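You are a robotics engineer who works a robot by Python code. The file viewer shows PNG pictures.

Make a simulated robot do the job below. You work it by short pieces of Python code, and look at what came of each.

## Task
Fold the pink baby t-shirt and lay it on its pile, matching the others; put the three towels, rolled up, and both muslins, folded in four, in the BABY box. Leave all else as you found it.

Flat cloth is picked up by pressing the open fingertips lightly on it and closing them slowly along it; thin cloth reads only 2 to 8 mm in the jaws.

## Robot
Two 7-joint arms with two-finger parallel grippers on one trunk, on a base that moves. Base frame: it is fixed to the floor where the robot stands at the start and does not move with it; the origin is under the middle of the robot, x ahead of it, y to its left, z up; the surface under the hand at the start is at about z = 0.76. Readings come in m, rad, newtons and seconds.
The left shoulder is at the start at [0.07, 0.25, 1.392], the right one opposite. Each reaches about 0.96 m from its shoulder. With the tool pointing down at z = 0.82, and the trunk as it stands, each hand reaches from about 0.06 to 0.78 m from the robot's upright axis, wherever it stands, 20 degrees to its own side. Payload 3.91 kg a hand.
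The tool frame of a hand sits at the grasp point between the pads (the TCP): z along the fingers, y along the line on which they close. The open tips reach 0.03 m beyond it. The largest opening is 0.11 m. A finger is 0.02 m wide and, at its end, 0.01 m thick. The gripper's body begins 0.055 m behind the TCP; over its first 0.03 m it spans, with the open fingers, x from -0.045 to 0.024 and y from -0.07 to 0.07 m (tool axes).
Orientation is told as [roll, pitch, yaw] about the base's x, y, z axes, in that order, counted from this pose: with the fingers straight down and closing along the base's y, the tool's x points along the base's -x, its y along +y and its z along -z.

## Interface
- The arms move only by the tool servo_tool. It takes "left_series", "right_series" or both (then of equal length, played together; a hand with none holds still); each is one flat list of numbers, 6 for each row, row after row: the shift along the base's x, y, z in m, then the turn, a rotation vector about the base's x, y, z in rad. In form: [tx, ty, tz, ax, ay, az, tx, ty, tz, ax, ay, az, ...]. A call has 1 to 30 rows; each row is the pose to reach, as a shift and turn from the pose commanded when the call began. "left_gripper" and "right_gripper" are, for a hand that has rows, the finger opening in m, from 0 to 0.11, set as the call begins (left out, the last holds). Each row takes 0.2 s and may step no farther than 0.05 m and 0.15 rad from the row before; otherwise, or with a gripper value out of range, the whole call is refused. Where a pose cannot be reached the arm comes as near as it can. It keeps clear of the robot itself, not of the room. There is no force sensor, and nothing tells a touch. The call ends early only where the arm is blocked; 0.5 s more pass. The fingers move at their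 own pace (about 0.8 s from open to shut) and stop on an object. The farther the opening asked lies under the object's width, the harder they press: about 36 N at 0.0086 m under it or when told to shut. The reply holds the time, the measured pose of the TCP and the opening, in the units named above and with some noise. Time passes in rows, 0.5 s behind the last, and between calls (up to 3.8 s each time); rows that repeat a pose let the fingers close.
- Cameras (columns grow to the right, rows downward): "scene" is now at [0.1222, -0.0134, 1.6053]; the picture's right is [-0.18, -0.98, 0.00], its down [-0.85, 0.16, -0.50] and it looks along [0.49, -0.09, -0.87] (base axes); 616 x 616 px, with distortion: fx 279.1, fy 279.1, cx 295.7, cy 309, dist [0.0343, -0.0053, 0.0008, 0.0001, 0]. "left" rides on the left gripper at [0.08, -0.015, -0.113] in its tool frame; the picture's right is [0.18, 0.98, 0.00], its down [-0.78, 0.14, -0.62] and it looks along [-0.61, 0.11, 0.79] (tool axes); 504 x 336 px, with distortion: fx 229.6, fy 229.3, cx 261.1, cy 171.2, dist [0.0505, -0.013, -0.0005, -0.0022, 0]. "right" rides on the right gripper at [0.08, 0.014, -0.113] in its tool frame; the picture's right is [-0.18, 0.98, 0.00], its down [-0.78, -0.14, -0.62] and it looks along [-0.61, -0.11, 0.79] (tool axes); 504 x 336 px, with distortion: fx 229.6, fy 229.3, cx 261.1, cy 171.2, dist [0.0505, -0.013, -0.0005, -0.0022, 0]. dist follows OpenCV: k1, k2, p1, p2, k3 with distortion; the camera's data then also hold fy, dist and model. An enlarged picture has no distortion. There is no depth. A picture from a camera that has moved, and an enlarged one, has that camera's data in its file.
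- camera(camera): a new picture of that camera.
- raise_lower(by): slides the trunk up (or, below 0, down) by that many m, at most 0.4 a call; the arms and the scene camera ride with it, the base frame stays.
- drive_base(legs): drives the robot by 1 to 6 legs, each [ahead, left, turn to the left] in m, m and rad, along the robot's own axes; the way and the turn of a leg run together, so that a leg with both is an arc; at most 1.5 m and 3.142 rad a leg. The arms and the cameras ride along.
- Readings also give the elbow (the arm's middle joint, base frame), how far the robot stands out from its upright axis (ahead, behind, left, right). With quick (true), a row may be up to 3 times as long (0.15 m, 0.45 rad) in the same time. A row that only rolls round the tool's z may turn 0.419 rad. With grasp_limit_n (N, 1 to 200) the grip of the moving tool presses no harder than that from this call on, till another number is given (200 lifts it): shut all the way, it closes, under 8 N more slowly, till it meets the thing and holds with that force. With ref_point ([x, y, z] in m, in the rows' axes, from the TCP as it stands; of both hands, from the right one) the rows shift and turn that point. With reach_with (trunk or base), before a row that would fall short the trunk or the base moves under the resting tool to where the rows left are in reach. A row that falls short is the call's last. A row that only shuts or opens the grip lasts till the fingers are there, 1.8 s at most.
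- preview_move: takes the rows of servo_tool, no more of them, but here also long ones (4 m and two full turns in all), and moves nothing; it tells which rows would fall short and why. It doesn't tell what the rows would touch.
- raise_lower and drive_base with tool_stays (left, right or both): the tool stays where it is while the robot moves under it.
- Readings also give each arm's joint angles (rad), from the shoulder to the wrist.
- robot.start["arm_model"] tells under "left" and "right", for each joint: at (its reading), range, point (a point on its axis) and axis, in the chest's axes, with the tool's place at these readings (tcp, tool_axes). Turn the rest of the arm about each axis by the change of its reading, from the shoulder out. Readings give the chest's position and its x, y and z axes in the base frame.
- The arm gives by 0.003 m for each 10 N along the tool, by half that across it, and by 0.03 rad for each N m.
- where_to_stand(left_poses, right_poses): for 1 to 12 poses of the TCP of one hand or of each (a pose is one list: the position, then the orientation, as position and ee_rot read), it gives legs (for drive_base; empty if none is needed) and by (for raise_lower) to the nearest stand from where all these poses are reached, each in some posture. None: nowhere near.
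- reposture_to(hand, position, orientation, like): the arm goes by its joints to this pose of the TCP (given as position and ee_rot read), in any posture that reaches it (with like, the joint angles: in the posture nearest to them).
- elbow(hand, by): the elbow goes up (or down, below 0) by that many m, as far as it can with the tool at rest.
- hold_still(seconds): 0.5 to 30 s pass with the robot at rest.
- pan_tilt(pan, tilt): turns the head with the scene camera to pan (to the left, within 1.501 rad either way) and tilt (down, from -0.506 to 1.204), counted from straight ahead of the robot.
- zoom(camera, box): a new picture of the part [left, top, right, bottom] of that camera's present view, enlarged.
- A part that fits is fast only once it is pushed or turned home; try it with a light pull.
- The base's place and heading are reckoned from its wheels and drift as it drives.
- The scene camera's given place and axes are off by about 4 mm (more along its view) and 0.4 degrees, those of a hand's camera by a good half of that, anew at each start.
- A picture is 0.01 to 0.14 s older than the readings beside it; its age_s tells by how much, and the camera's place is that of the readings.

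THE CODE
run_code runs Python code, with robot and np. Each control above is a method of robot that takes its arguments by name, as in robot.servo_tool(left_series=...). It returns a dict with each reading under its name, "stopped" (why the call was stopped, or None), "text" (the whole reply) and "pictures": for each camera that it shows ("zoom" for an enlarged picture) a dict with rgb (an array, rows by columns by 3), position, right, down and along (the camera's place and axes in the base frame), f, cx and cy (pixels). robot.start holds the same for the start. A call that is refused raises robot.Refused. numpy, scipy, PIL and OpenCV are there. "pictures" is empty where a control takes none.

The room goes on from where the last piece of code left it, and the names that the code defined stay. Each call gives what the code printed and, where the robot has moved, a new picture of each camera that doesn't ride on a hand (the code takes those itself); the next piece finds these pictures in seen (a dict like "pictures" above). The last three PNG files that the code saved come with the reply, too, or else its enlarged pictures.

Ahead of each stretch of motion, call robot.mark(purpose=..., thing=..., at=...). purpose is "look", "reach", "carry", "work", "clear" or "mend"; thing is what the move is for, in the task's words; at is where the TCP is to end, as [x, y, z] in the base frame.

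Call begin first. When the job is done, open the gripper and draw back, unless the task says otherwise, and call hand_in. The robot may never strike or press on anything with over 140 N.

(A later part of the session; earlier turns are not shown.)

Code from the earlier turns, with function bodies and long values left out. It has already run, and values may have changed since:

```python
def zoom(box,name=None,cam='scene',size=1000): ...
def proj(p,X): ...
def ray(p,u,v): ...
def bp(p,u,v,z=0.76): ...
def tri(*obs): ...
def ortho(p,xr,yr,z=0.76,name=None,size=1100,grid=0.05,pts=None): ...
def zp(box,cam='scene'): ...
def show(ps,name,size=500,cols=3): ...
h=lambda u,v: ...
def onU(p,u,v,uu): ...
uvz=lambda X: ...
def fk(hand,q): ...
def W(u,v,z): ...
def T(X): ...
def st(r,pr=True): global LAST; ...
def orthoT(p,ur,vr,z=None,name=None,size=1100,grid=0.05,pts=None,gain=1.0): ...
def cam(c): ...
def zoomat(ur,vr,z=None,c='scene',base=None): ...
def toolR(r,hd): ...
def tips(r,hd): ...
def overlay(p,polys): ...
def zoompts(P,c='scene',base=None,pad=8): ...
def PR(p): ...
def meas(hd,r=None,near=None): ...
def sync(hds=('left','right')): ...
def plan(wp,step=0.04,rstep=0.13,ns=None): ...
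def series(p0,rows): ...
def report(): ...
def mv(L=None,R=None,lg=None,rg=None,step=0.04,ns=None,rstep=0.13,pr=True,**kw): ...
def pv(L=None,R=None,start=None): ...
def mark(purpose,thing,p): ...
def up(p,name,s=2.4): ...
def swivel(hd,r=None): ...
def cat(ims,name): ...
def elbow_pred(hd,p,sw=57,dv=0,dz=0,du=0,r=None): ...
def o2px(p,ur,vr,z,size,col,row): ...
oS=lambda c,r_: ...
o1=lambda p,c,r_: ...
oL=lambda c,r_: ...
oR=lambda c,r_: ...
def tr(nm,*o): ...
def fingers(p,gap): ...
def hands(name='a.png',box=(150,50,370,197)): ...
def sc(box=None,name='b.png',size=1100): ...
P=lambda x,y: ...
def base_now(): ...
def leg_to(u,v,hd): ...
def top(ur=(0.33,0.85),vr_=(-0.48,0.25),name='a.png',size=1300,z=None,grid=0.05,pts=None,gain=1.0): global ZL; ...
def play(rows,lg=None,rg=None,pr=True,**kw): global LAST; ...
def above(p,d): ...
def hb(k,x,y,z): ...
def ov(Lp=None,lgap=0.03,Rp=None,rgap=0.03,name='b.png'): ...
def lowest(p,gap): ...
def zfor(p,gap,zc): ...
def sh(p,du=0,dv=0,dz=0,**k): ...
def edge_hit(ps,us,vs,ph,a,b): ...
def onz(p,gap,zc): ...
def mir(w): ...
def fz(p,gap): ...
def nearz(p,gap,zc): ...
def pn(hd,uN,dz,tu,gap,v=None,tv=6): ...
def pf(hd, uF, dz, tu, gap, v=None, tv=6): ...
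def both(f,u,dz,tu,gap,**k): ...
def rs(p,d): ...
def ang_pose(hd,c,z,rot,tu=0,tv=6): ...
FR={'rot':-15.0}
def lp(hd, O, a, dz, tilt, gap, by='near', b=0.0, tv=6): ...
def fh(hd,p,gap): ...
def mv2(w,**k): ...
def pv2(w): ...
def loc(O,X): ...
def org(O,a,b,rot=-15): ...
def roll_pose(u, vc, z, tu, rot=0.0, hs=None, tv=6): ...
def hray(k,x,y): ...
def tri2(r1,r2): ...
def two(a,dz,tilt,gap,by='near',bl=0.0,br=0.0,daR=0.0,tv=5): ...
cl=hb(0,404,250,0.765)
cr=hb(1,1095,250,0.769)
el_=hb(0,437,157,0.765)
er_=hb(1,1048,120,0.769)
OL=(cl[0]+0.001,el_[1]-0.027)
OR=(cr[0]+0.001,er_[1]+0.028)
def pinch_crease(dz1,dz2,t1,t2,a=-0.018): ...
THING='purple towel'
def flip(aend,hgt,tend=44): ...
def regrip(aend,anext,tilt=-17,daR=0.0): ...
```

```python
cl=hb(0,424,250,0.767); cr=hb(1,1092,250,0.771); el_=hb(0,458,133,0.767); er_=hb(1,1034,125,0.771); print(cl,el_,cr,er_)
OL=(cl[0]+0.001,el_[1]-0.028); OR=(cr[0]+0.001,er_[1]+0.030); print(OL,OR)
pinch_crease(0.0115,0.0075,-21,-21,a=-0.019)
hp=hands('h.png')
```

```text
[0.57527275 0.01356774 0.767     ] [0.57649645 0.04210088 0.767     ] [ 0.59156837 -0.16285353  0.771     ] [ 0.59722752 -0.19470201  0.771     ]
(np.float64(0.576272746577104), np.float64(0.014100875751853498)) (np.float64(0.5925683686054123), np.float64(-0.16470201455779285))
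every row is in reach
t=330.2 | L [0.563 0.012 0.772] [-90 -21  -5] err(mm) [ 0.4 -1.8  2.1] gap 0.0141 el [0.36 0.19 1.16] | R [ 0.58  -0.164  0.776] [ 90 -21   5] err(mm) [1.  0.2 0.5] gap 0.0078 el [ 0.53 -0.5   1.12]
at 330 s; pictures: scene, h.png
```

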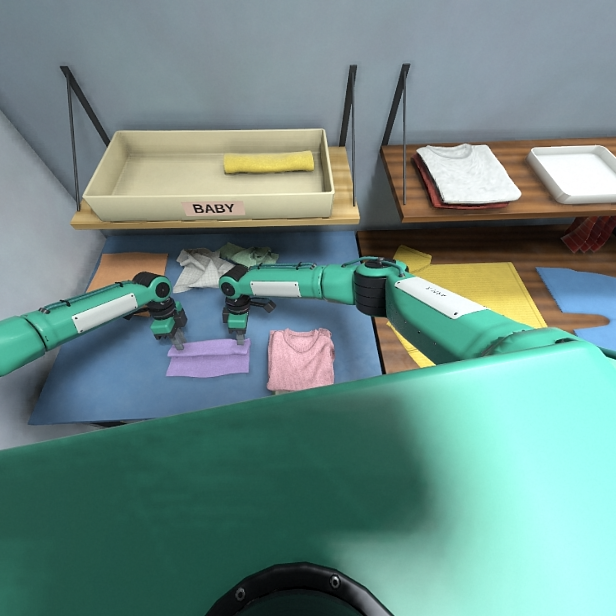

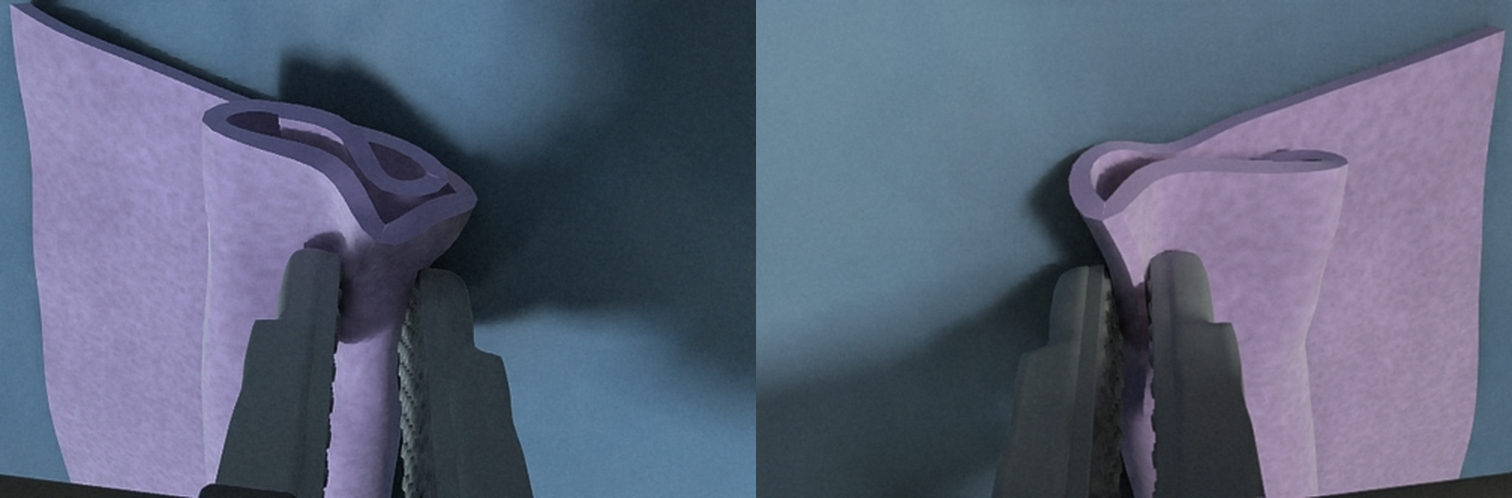

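```python
def flip(aend,hgt,tend=42,db=0.0,gap=0.006):
    a0=-0.019; f=lambda x:a0+(aend-a0)*x
    def q(x,dz,tl,te=0.002): return two(f(x),dz,tl,gap,bl=te+db*x,br=-te+db*x)
    w=[q(0.11,hgt*0.65,-9,0.001),q(0.35,hgt,7),q(0.60,hgt*0.95,21),q(0.83,hgt*0.70,33),q(1.0,0.011,tend)]
    t=pv2(w)
    if 'every' not in t: return False
    mark('work',THING,w[-1][0])
    mv2(w,ns=[2,2,2,2,2],grasp_limit_n=15); return True
flip(-0.122,0.032,tend=40,db=-0.005,gap=0.009)
hp=hands('h.png')
top((0.38,0.73),(-0.25,0.10),name='t.png',size=1100)
```

```text
every row is in reach
t=332.6 | L [0.457 0.009 0.786] [-90  40  -5] err(mm) [-0.7 -2.2  1. ] gap 0.0063 el [0.14 0.28 1.16] | R [ 0.474 -0.17   0.791] [90 40  6] err(mm) [-0.5  1.4  0.4] gap 0.0052 el [ 0.51 -0.49  1.1 ]
at 333 s; pictures: scene, h.png, t.png
```

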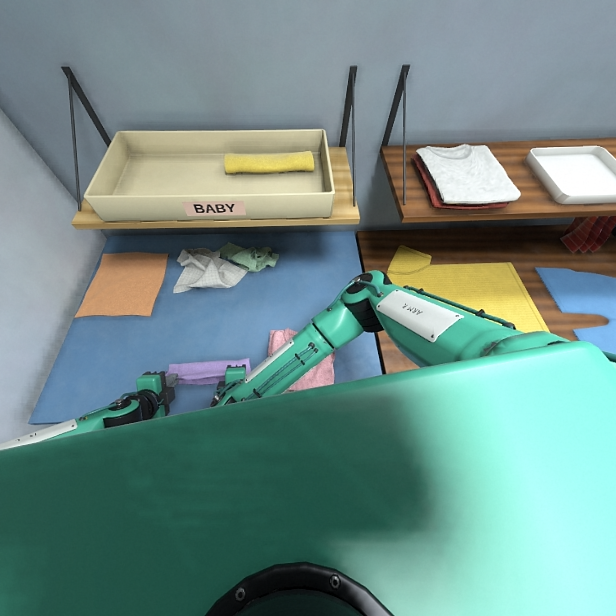

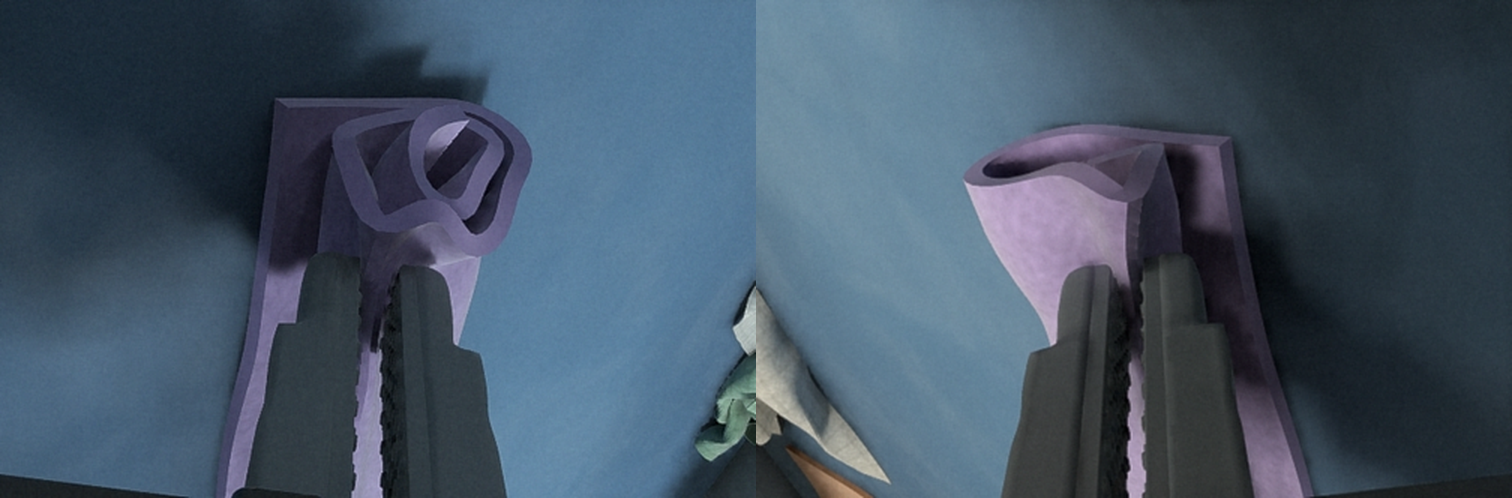

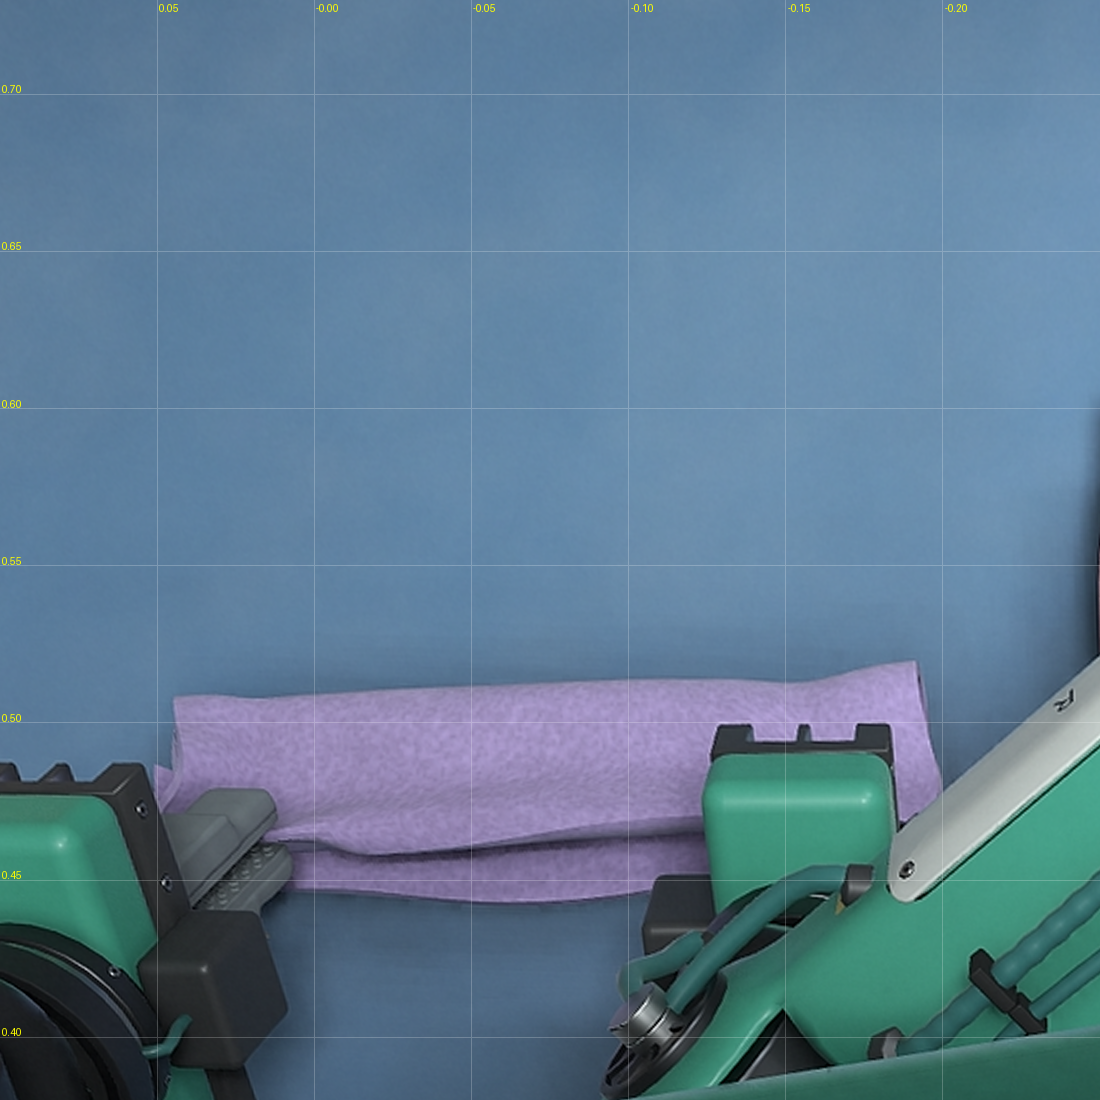

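```python
w=[two(-0.129,0.009,38,0.034,bl=-0.005,br=-0.005),two(-0.131,0.036,20,0.034,bl=-0.011,br=0.002),two(-0.114,0.045,0,0.034,bl=-0.022,br=0.018,daR=0.003)]
mark('reach',THING,w[-1][0])
mv2(w,lg=0.034,rg=0.034,ns=[1,3,3])
top((0.38,0.73),(-0.25,0.10),name='t.png',size=1100)
hp=hands('h.png',box=(110,10,410,210))
```

```text
t=334.6 | L [ 0.479 -0.008  0.81 ] [-90   0  -5] err(mm) [-0.5 -0.   0.6] gap 0.0344 el [0.26 0.27 1.19] | R [ 0.498 -0.146  0.815] [90  0  5] err(mm) [-0.2  0.6 -0.2] gap 0.0340 el [ 0.54 -0.52  1.13]
at 335 s; pictures: scene, t.png, h.png
```

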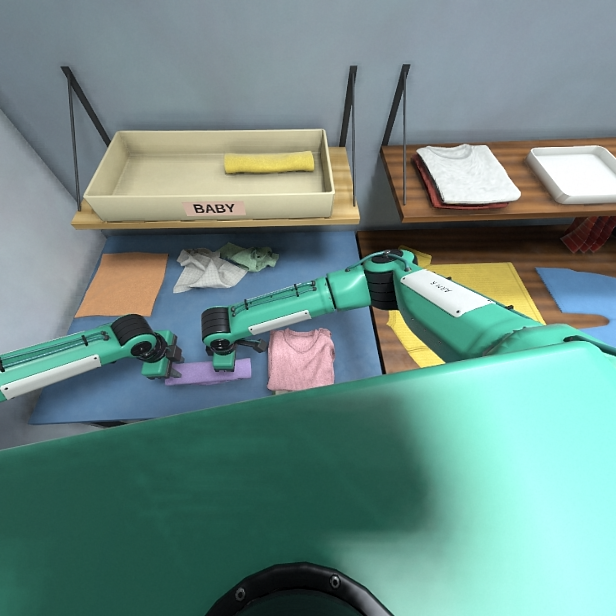

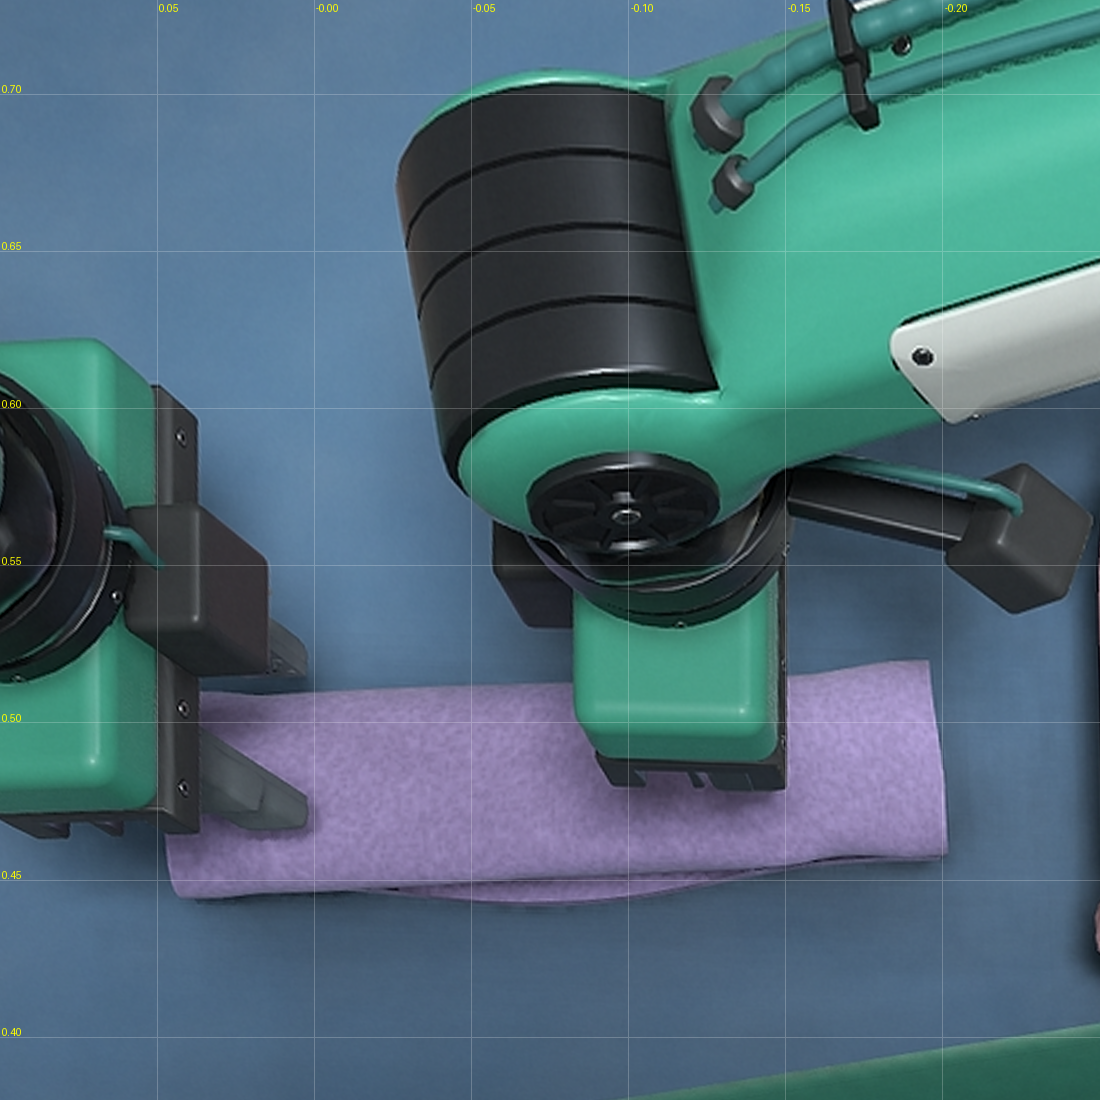

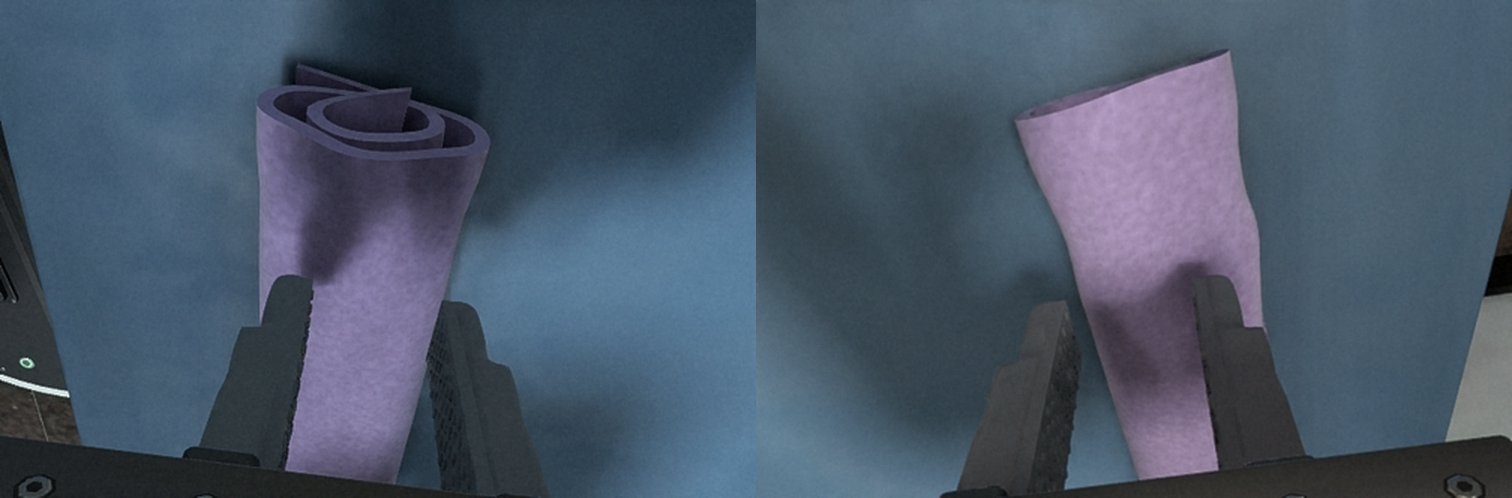

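```python
a=[hb(0,258,250,0.767),hb(0,450,250,0.767),hb(1,1068,250,0.771),hb(1,1260,250,0.771)]; print(np.round(a,4))
uL=(a[0][0]+a[1][0])/2; uR=(a[2][0]+a[3][0])/2
FR['rot']=2.0
OL=(uL,-0.008); OR=(uR,-0.146)
w=[two(0,0.03,0,0.082,by='mid'),two(0,0.0,0,0.082,by='mid')]
mv2(w,lg=0.082,rg=0.082,ns=[2,2],pr=False)
mv2([two(0,0.0,0,0.027,by='mid')],lg=0.027,rg=0.027,ns=[4],grasp_limit_n=25)
HS=0.0705
print(roll_pose((uL+uR-0.009)/2,-0.0785,0.765,0,2))
w=[roll_pose((uL+uR-0.009)/2,-0.0785,0.81,0,2,tv=5),roll_pose(0.52,-0.10,0.90,6,1,tv=5)]
mark('carry',THING,[0.88,-0.21,1.116,-90,15,-6])
mv2(w,ns=[2,3])
hp=hands('h.png',box=(110,10,410,210))
top((0.74,1.04),(-0.45,-0.10),name='t.png',size=900,z=1.12)
```

```text
[[ 0.4393 -0.0162  0.767 ]
 [ 0.5023 -0.0043  0.767 ]
 [ 0.5205 -0.1484  0.771 ]
 [ 0.4568 -0.1365  0.771 ]]
t=339.3 | L [ 0.47  -0.009  0.766] [-88   0  -5] err(mm) [-0.7 -0.6  1. ] gap 0.0278 el [0.26 0.26 1.17] | R [ 0.489 -0.146  0.771] [92  0  5] err(mm) [ 0.  -0.1  0.1] gap 0.0266 el [ 0.52 -0.51  1.11] 
(array([ 4.72763201e-01, -8.04294670e-03,  7.65000000e-01, -8.80000000e+01,
        2.09396980e-01, -5.99634496e+00]), array([ 0.48668403, -0.14595705,  0.7705    , 92.        , -0.20939698,
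        5.99634496]))
t=341.5 | L [ 0.519 -0.029  0.901] [-89   6  -5] err(mm) [-0.1  0.1  0.7] gap 0.0274 el [0.28 0.27 1.22] | R [ 0.53  -0.168  0.905] [91  6  5] err(mm) [ 0.1 -0.5 -0.2] gap 0.0266 el [ 0.57 -0.55  1.18]
at 342 s; pictures: scene, h.png, t.png
```

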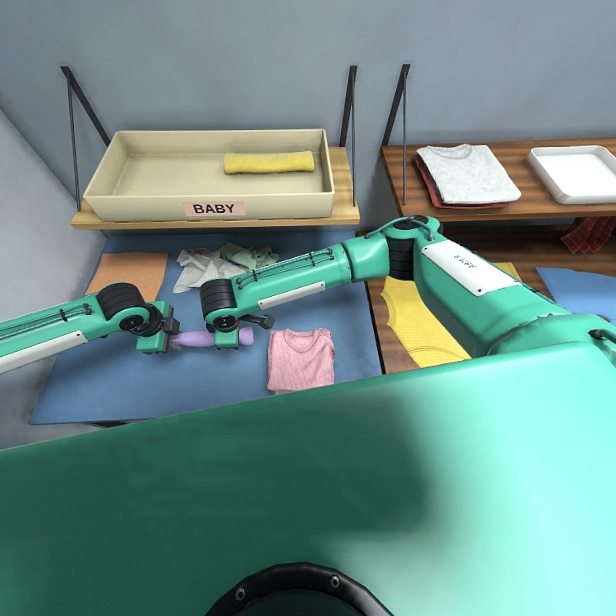

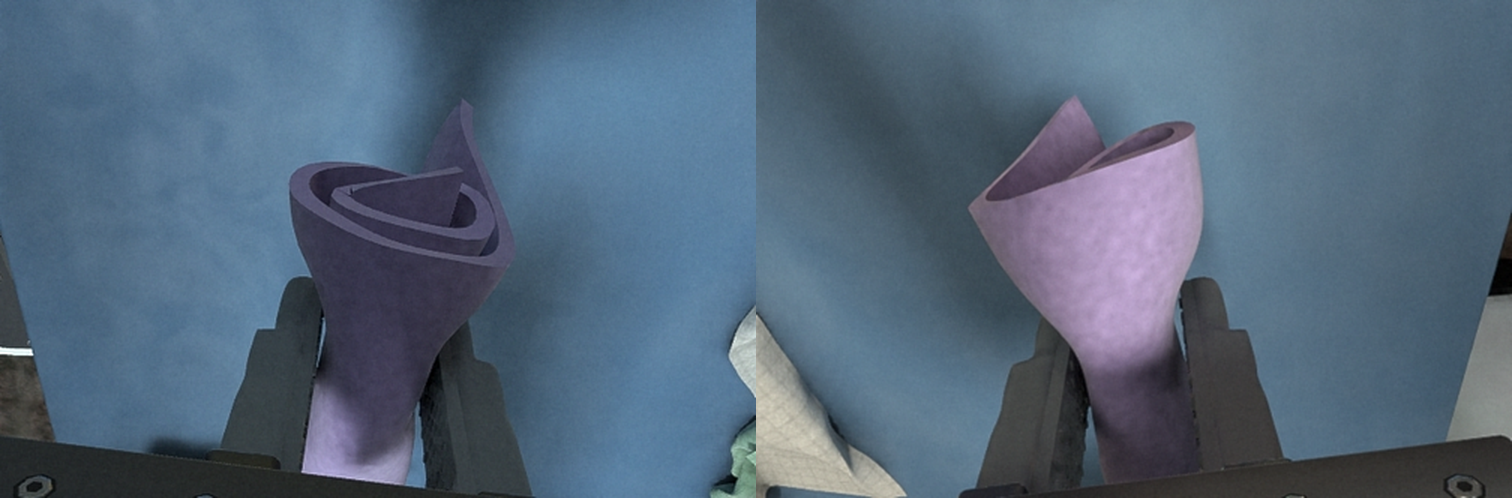

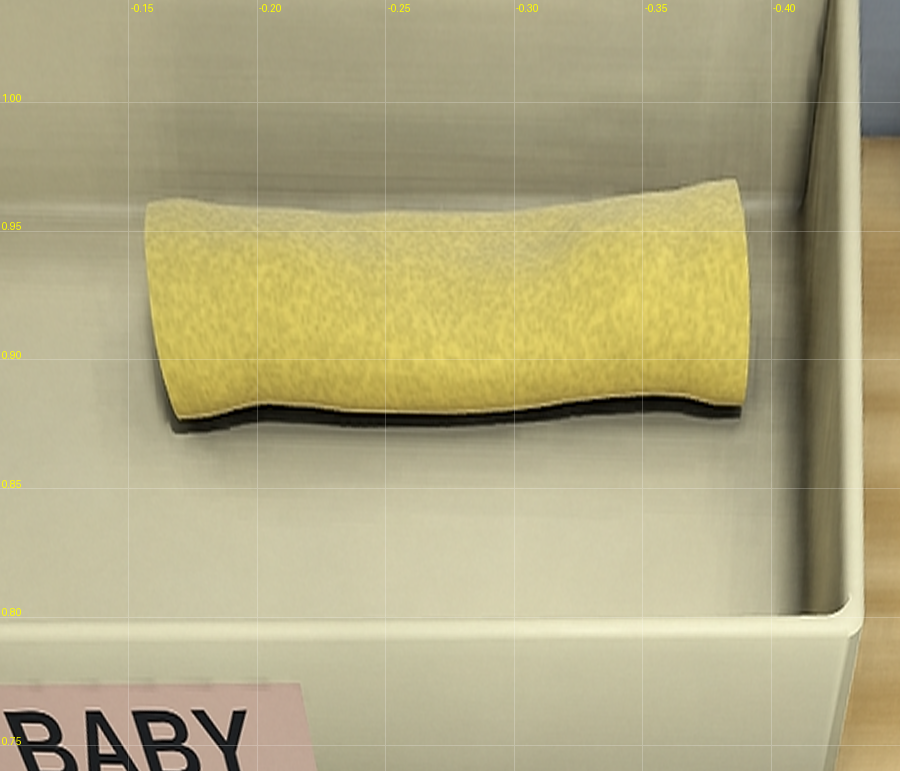

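```python
w=[roll_pose(0.58,-0.17,1.06,14,0,tv=5),roll_pose(0.66,-0.24,1.215,17,0,tv=5),roll_pose(0.76,-0.275,1.245,14,0,tv=5),roll_pose(0.812,-0.281,1.20,10,0,tv=5),roll_pose(0.822,-0.281,1.160,9,0,tv=5),roll_pose(0.842,-0.281,1.138,11,0,tv=5),roll_pose(0.866,-0.281,1.122,14,0,tv=5),roll_pose(0.882,-0.281,1.114,17,0,tv=5)]
t=pv2(w); print([elbow_pred('left',a,85)[0] for a,b in w[:2]])
if 'every' in t:
    mv2(w,ns=[5,5,3,2,2,2,2,2])
    hp=hands('h.png',box=(110,10,410,210))
    sc((190,110,350,230),'b.png')
```

```text
every row is in reach
[array([0.356, 0.248, 1.278]), array([0.439, 0.18 , 1.365])]
t=347.9 | L [ 0.882 -0.212  1.114] [-90  17  -5] err(mm) [ 0.2 -1.   0. ] gap 0.0274 el [0.51 0.02 1.3 ] | R [ 0.891 -0.349  1.119] [90 17  5] err(mm) [-0.1 -0.1 -0.1] gap 0.0266 el [ 0.59 -0.66  1.32]
at 348 s; pictures: scene, h.png, b.png
```

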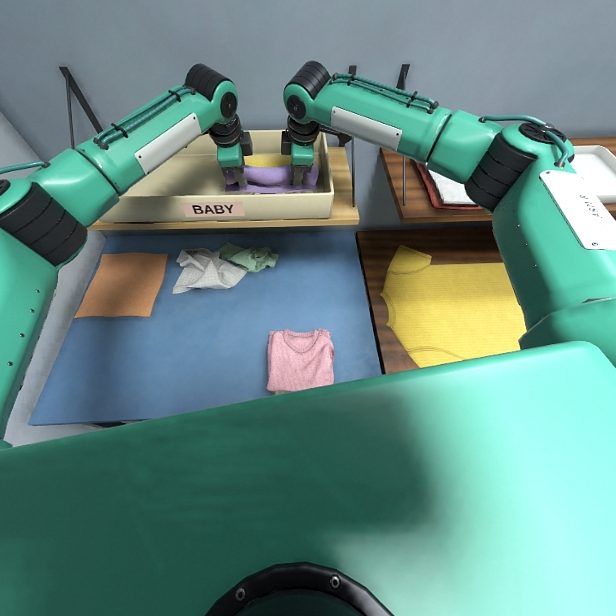

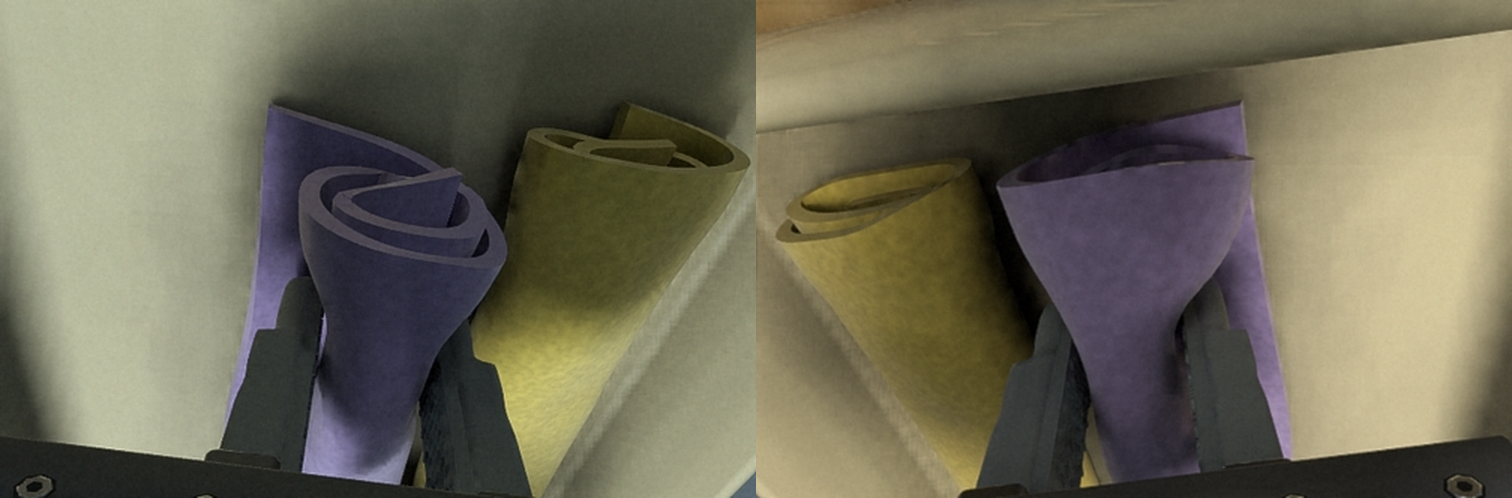

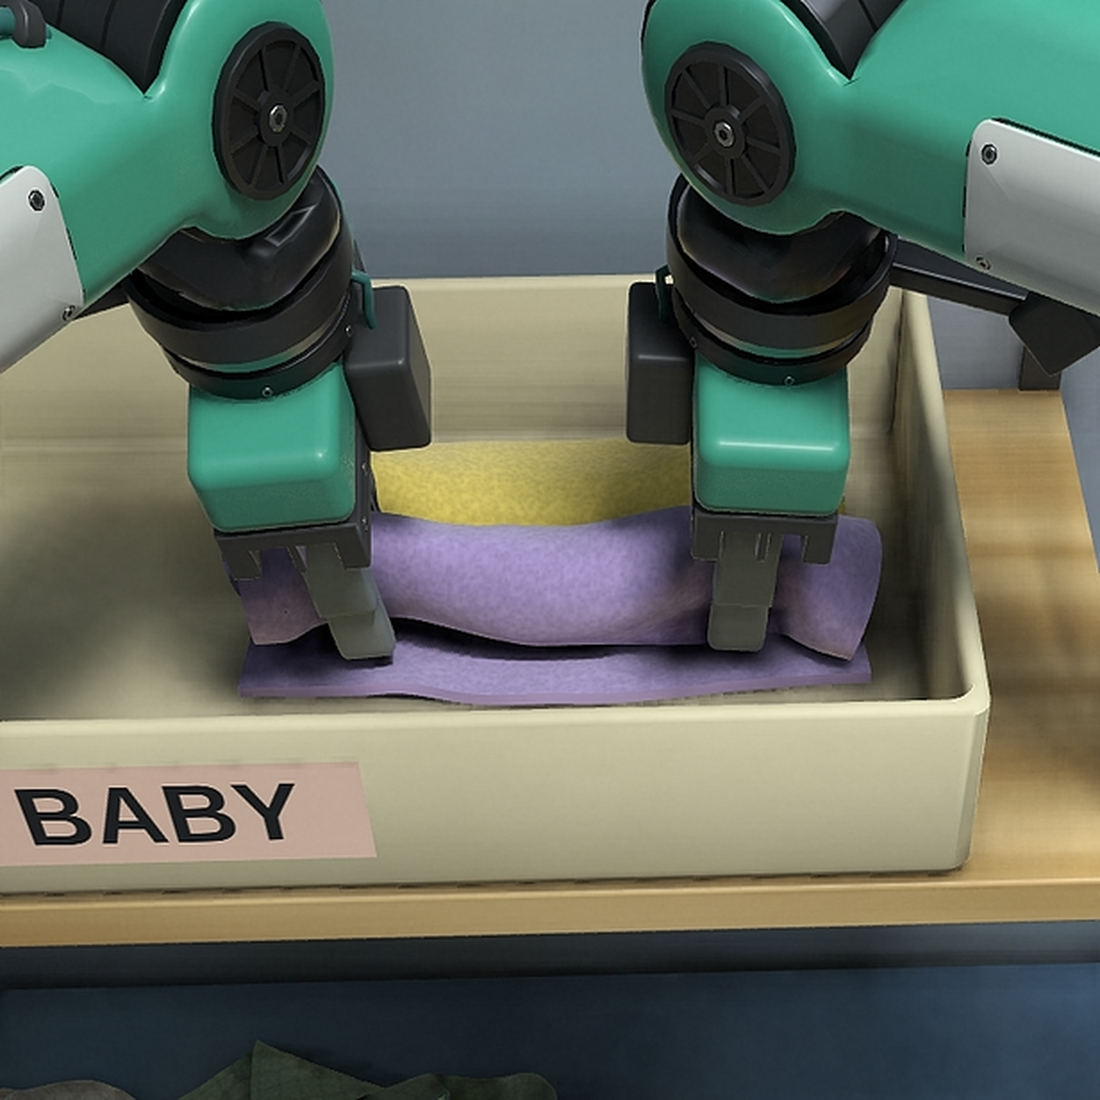

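```python
mv2([roll_pose(0.885,-0.281,1.111,22,0,tv=5)],ns=[1])
mark('clear',THING,[0.84,-0.21,1.21,-90,20,-5])
w=[roll_pose(0.882,-0.281,1.115,22,0,tv=5),roll_pose(0.879,-0.281,1.119,21,0,tv=5),roll_pose(0.870,-0.281,1.16,19,0,tv=5),roll_pose(0.845,-0.275,1.205,19,0,tv=5)]
mv2(w,lg=0.064,rg=0.064,ns=[1,1,2,2],grasp_limit_n=30)
hp=hands('h.png',box=(110,0,410,200))
sc((190,110,350,230),'b.png')
top((0.60,1.0),(0.0,0.42),name='t.png',size=1000)
```

```text
t=348.7 | L [ 0.884 -0.211  1.111] [-90  22  -5] err(mm) [-0.7 -0.3  0.3] gap 0.0274 el [0.51 0.04 1.29] | R [ 0.893 -0.348  1.117] [90 22  5] err(mm) [-1.   0.3  0.4] gap 0.0266 el [ 0.59 -0.67  1.31] 
t=351.1 | L [ 0.844 -0.204  1.206] [-90  19  -5] err(mm) [-0.8  0.4  0.6] gap 0.0644 el [0.5  0.06 1.34] | R [ 0.854 -0.342  1.211] [90 19  5] err(mm) [-0.4  0.5  0.5] gap 0.0636 el [ 0.59 -0.68  1.36]
at 351 s; pictures: scene, h.png, b.png, t.png
```

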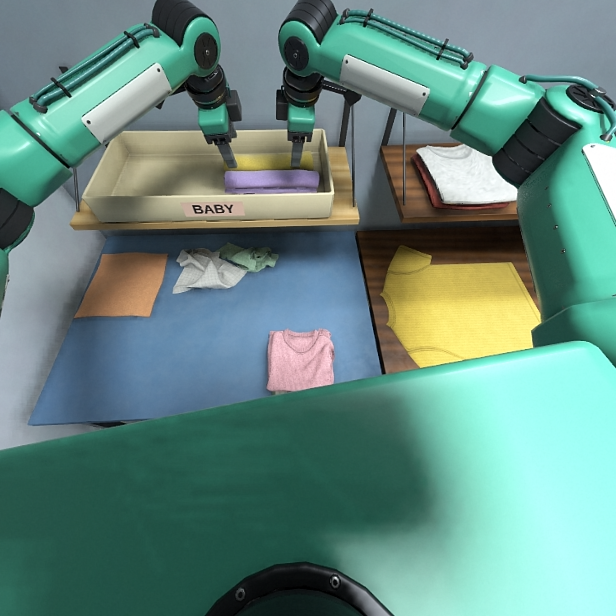

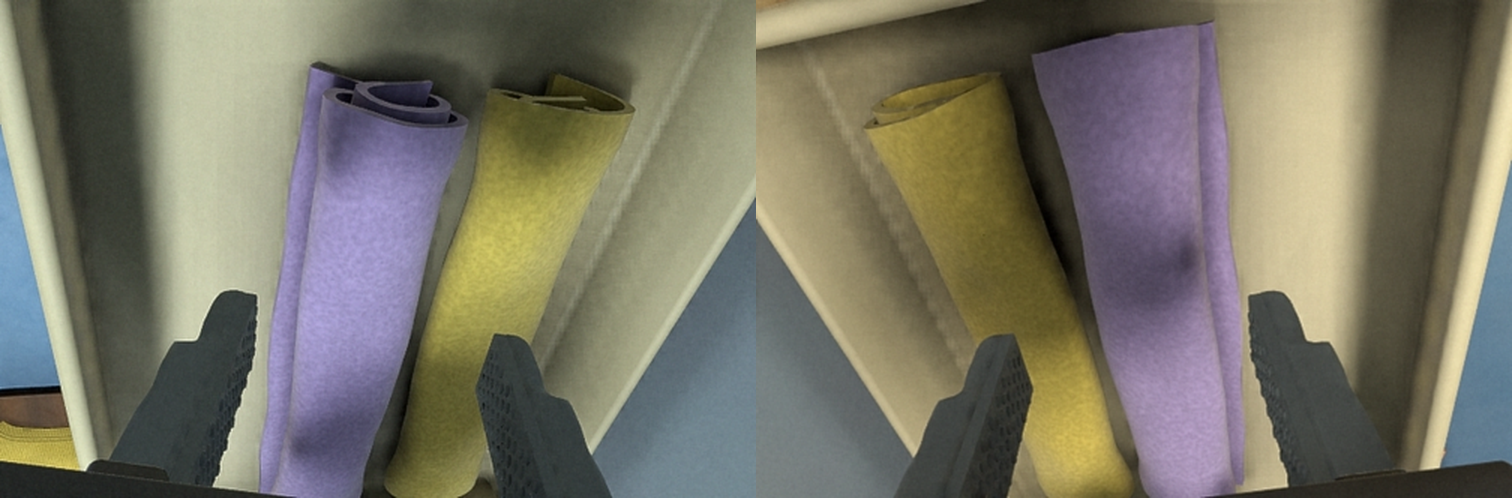

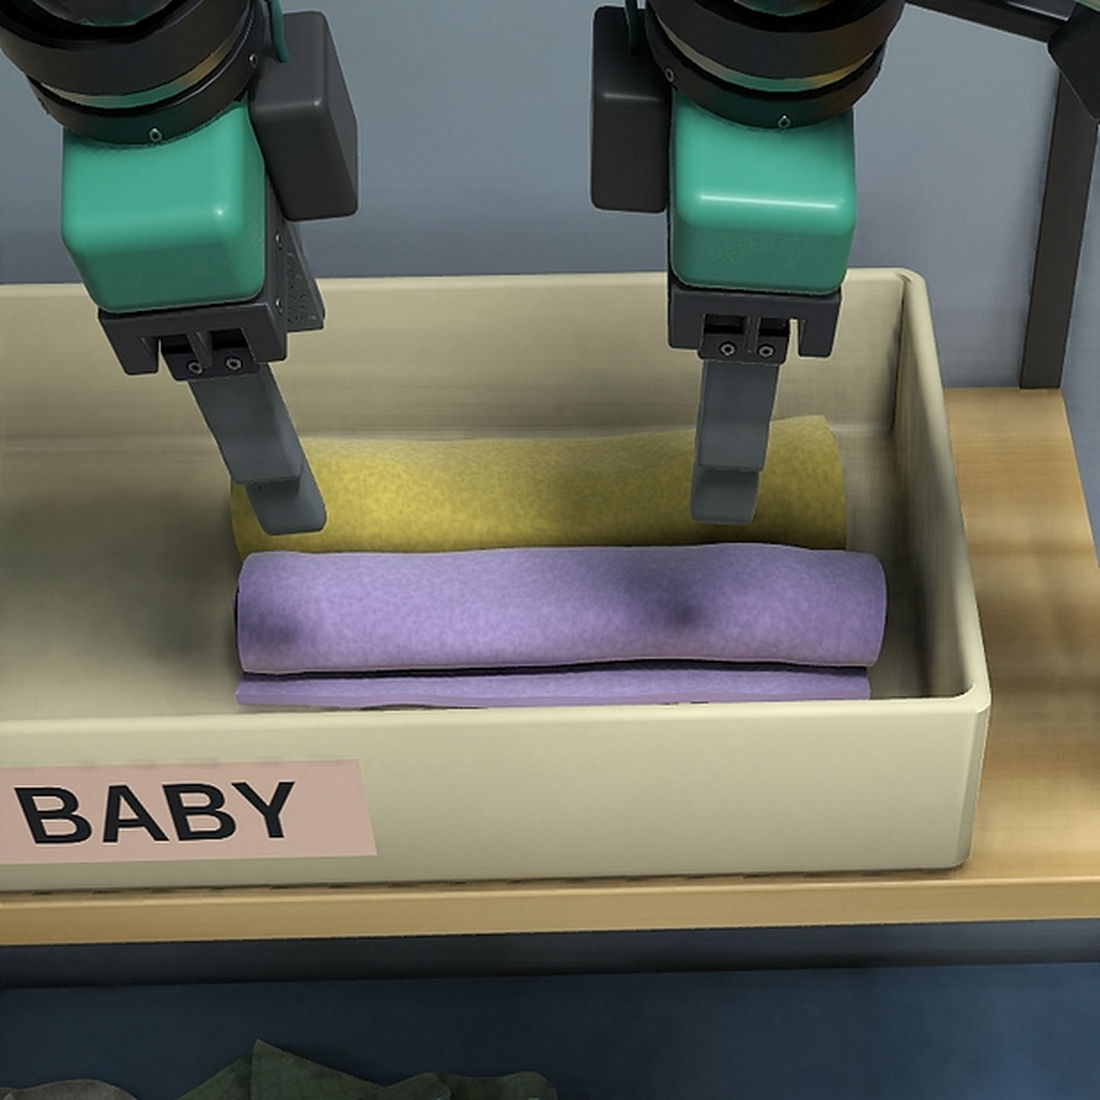

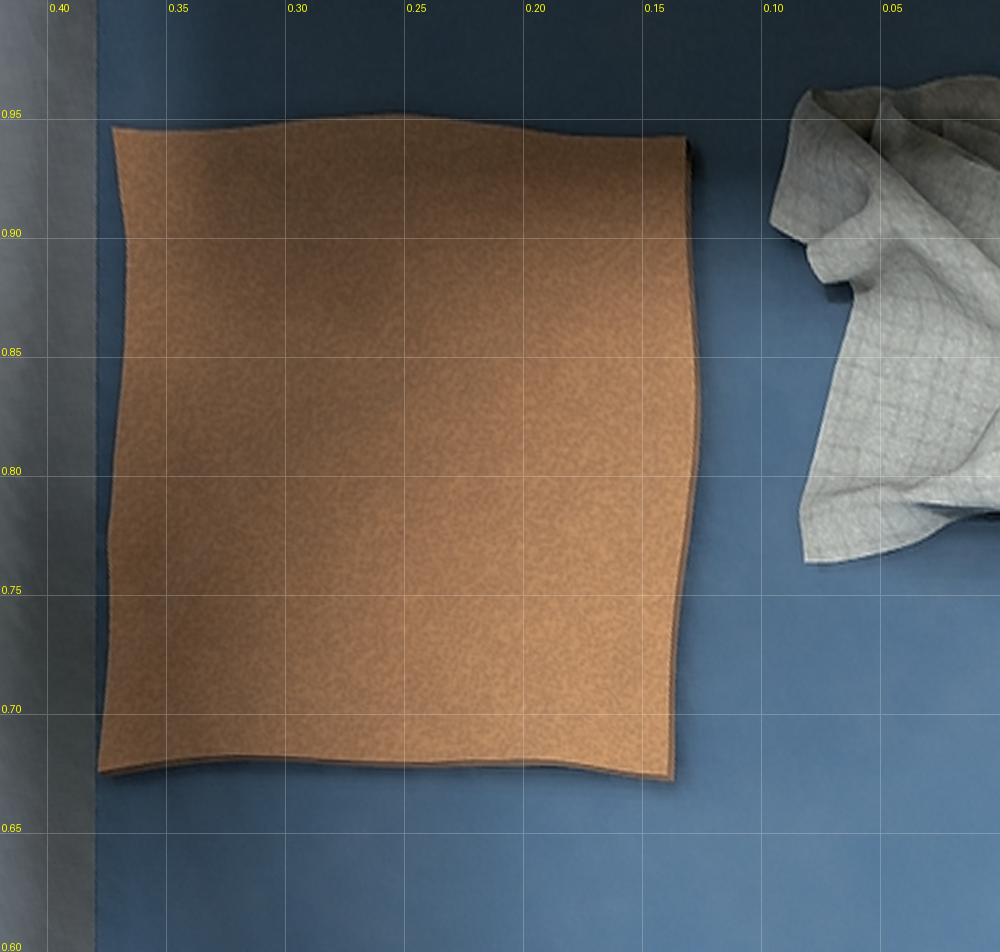

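```python
Lw=[np.array(p,float) for p in ([0.74,-0.19,1.225,-88,20,-4],[0.66,-0.13,1.16,-70,22,-2],[0.655,-0.02,0.99,-45,25,0],[0.69,0.12,0.87,-18,28,0],[0.765,0.215,0.785,0,30,0])]
Rw=[np.array(p,float) for p in ([0.75,-0.342,1.23,90,20,5],[0.66,-0.35,1.18,90,18,5],[0.61,-0.36,1.07,90,14,5],[0.585,-0.36,0.99,90,10,5],[0.575,-0.36,0.95,90,8,5])]
Ld=np.array(onz([0.775,0.218,0.76,0,30,0],0.11,0.7585))
print(Ld,[elbow_pred('left',a,85)[0][1] for a in Lw+[Ld]])
t=pv(L=Lw+[Ld],R=Rw+[Rw[-1]])
THING='orange towel'
if 'every' in t:
    mark('reach',THING,Ld)
    mv(L=Lw,R=Rw,lg=0.11,rg=0.056,step=0.048)
    mv(L=[Ld],ns=[3])
    hp=hands('h.png',box=(60,0,460,266))
    sc((40,210,240,360),'b.png',size=900)
```

```text
[ 0.775       0.218       0.76523205  0.         30.          0.        ] [np.float64(0.135), np.float64(0.208), np.float64(0.257), np.float64(0.26), np.float64(0.205), np.float64(0.184)]
every row is in reach
t=356.3 | L [0.766 0.214 0.786] [ 0 30  0] err(mm) [ 0.6 -0.6  0.6] gap 0.1095 el [0.32 0.21 1.15] | R [ 0.575 -0.36   0.949] [90  8  5] err(mm) [ 0.3 -0.  -0.5] gap 0.0555 el [ 0.54 -0.75  1.22] 
t=357.3 | L [0.776 0.217 0.766] [ 0 30  0] err(mm) [ 0.5 -0.9  1.1] gap 0.1095 el [0.34 0.19 1.14] | R [ 0.576 -0.36   0.95 ] [90  8  5] err(mm) [ 0.8 -0.2 -0. ] gap 0.0555 el [ 0.54 -0.75  1.22]
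at 357 s; pictures: scene, h.png, b.png
```

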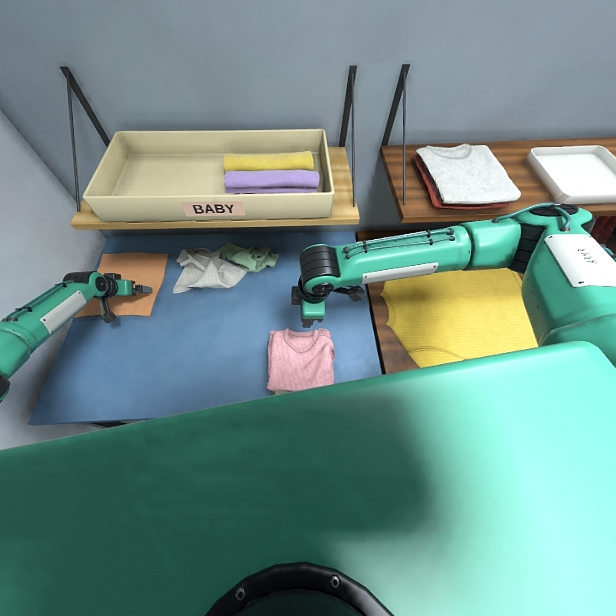

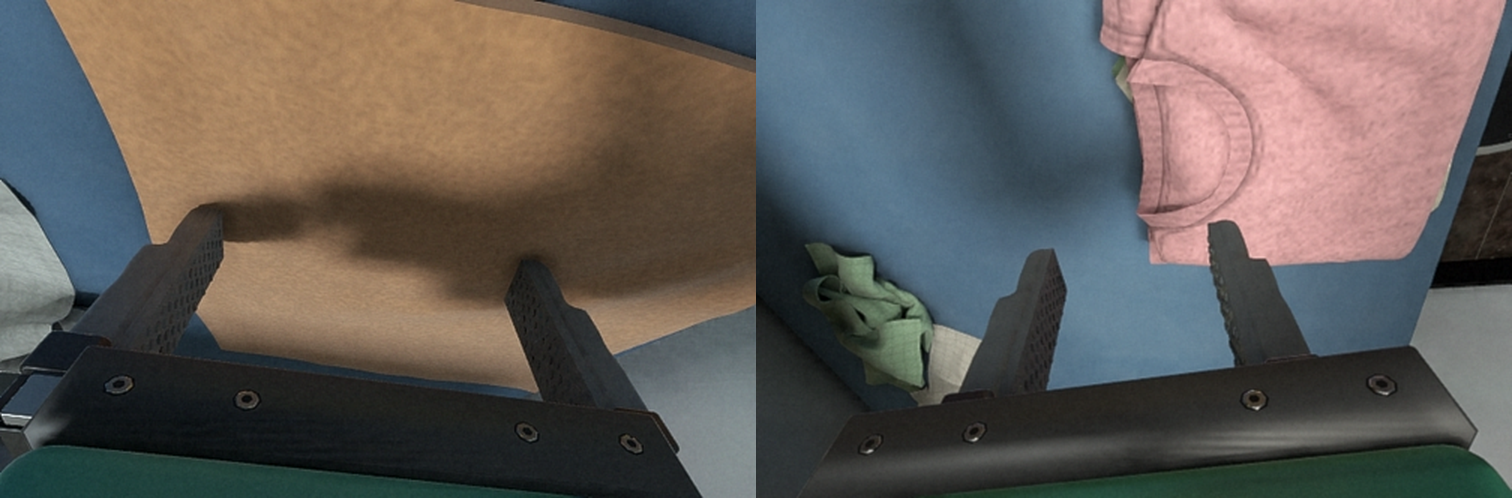

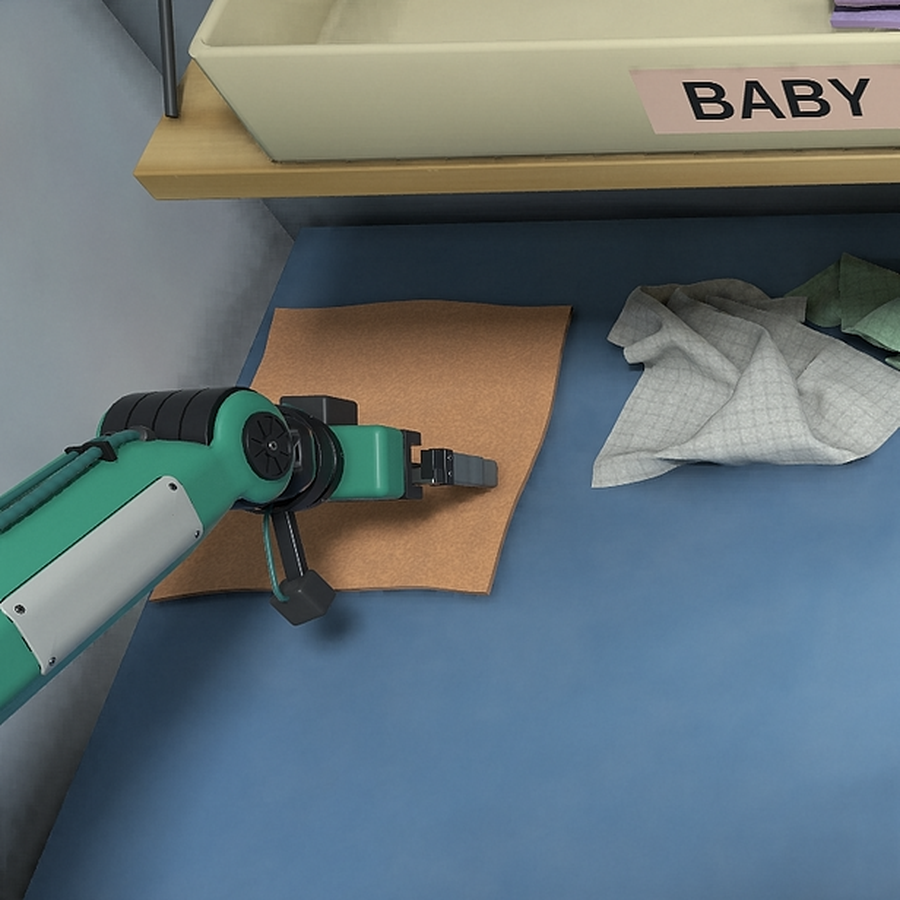

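```python
z=Ld[2]-0.002
Lw=[np.array(p,float) for p in ([0.773,0.218,z,0,30,0],[0.69,0.208,z,0,29,0],[0.605,0.19,z-0.0005,0,26,0],[0.575,0.135,z-0.001,0,24,0],[0.572,0.0,z-0.001,0,22,0],[0.572,-0.108,z-0.0015,0,20,0])]
t=pv(L=Lw)
if 'every' in t:
    mark('carry',THING,Lw[-1])
    mv(L=Lw,ns=[1,3,3,3,5,4])
    top((0.38,0.83),(-0.28,0.17),name='t.png',size=1100)
```

```text
every row is in reach
t=361.5 | L [ 0.573 -0.109  0.766] [ 0 20  0] err(mm) [ 1.1 -0.6  4.2] gap 0.1095 el [0.27 0.17 1.07] | R [ 0.576 -0.361  0.95 ] [90  8  5] err(mm) [ 1.1 -1.2 -0. ] gap 0.0555 el [ 0.54 -0.75  1.22]
at 362 s; pictures: scene, t.png
```

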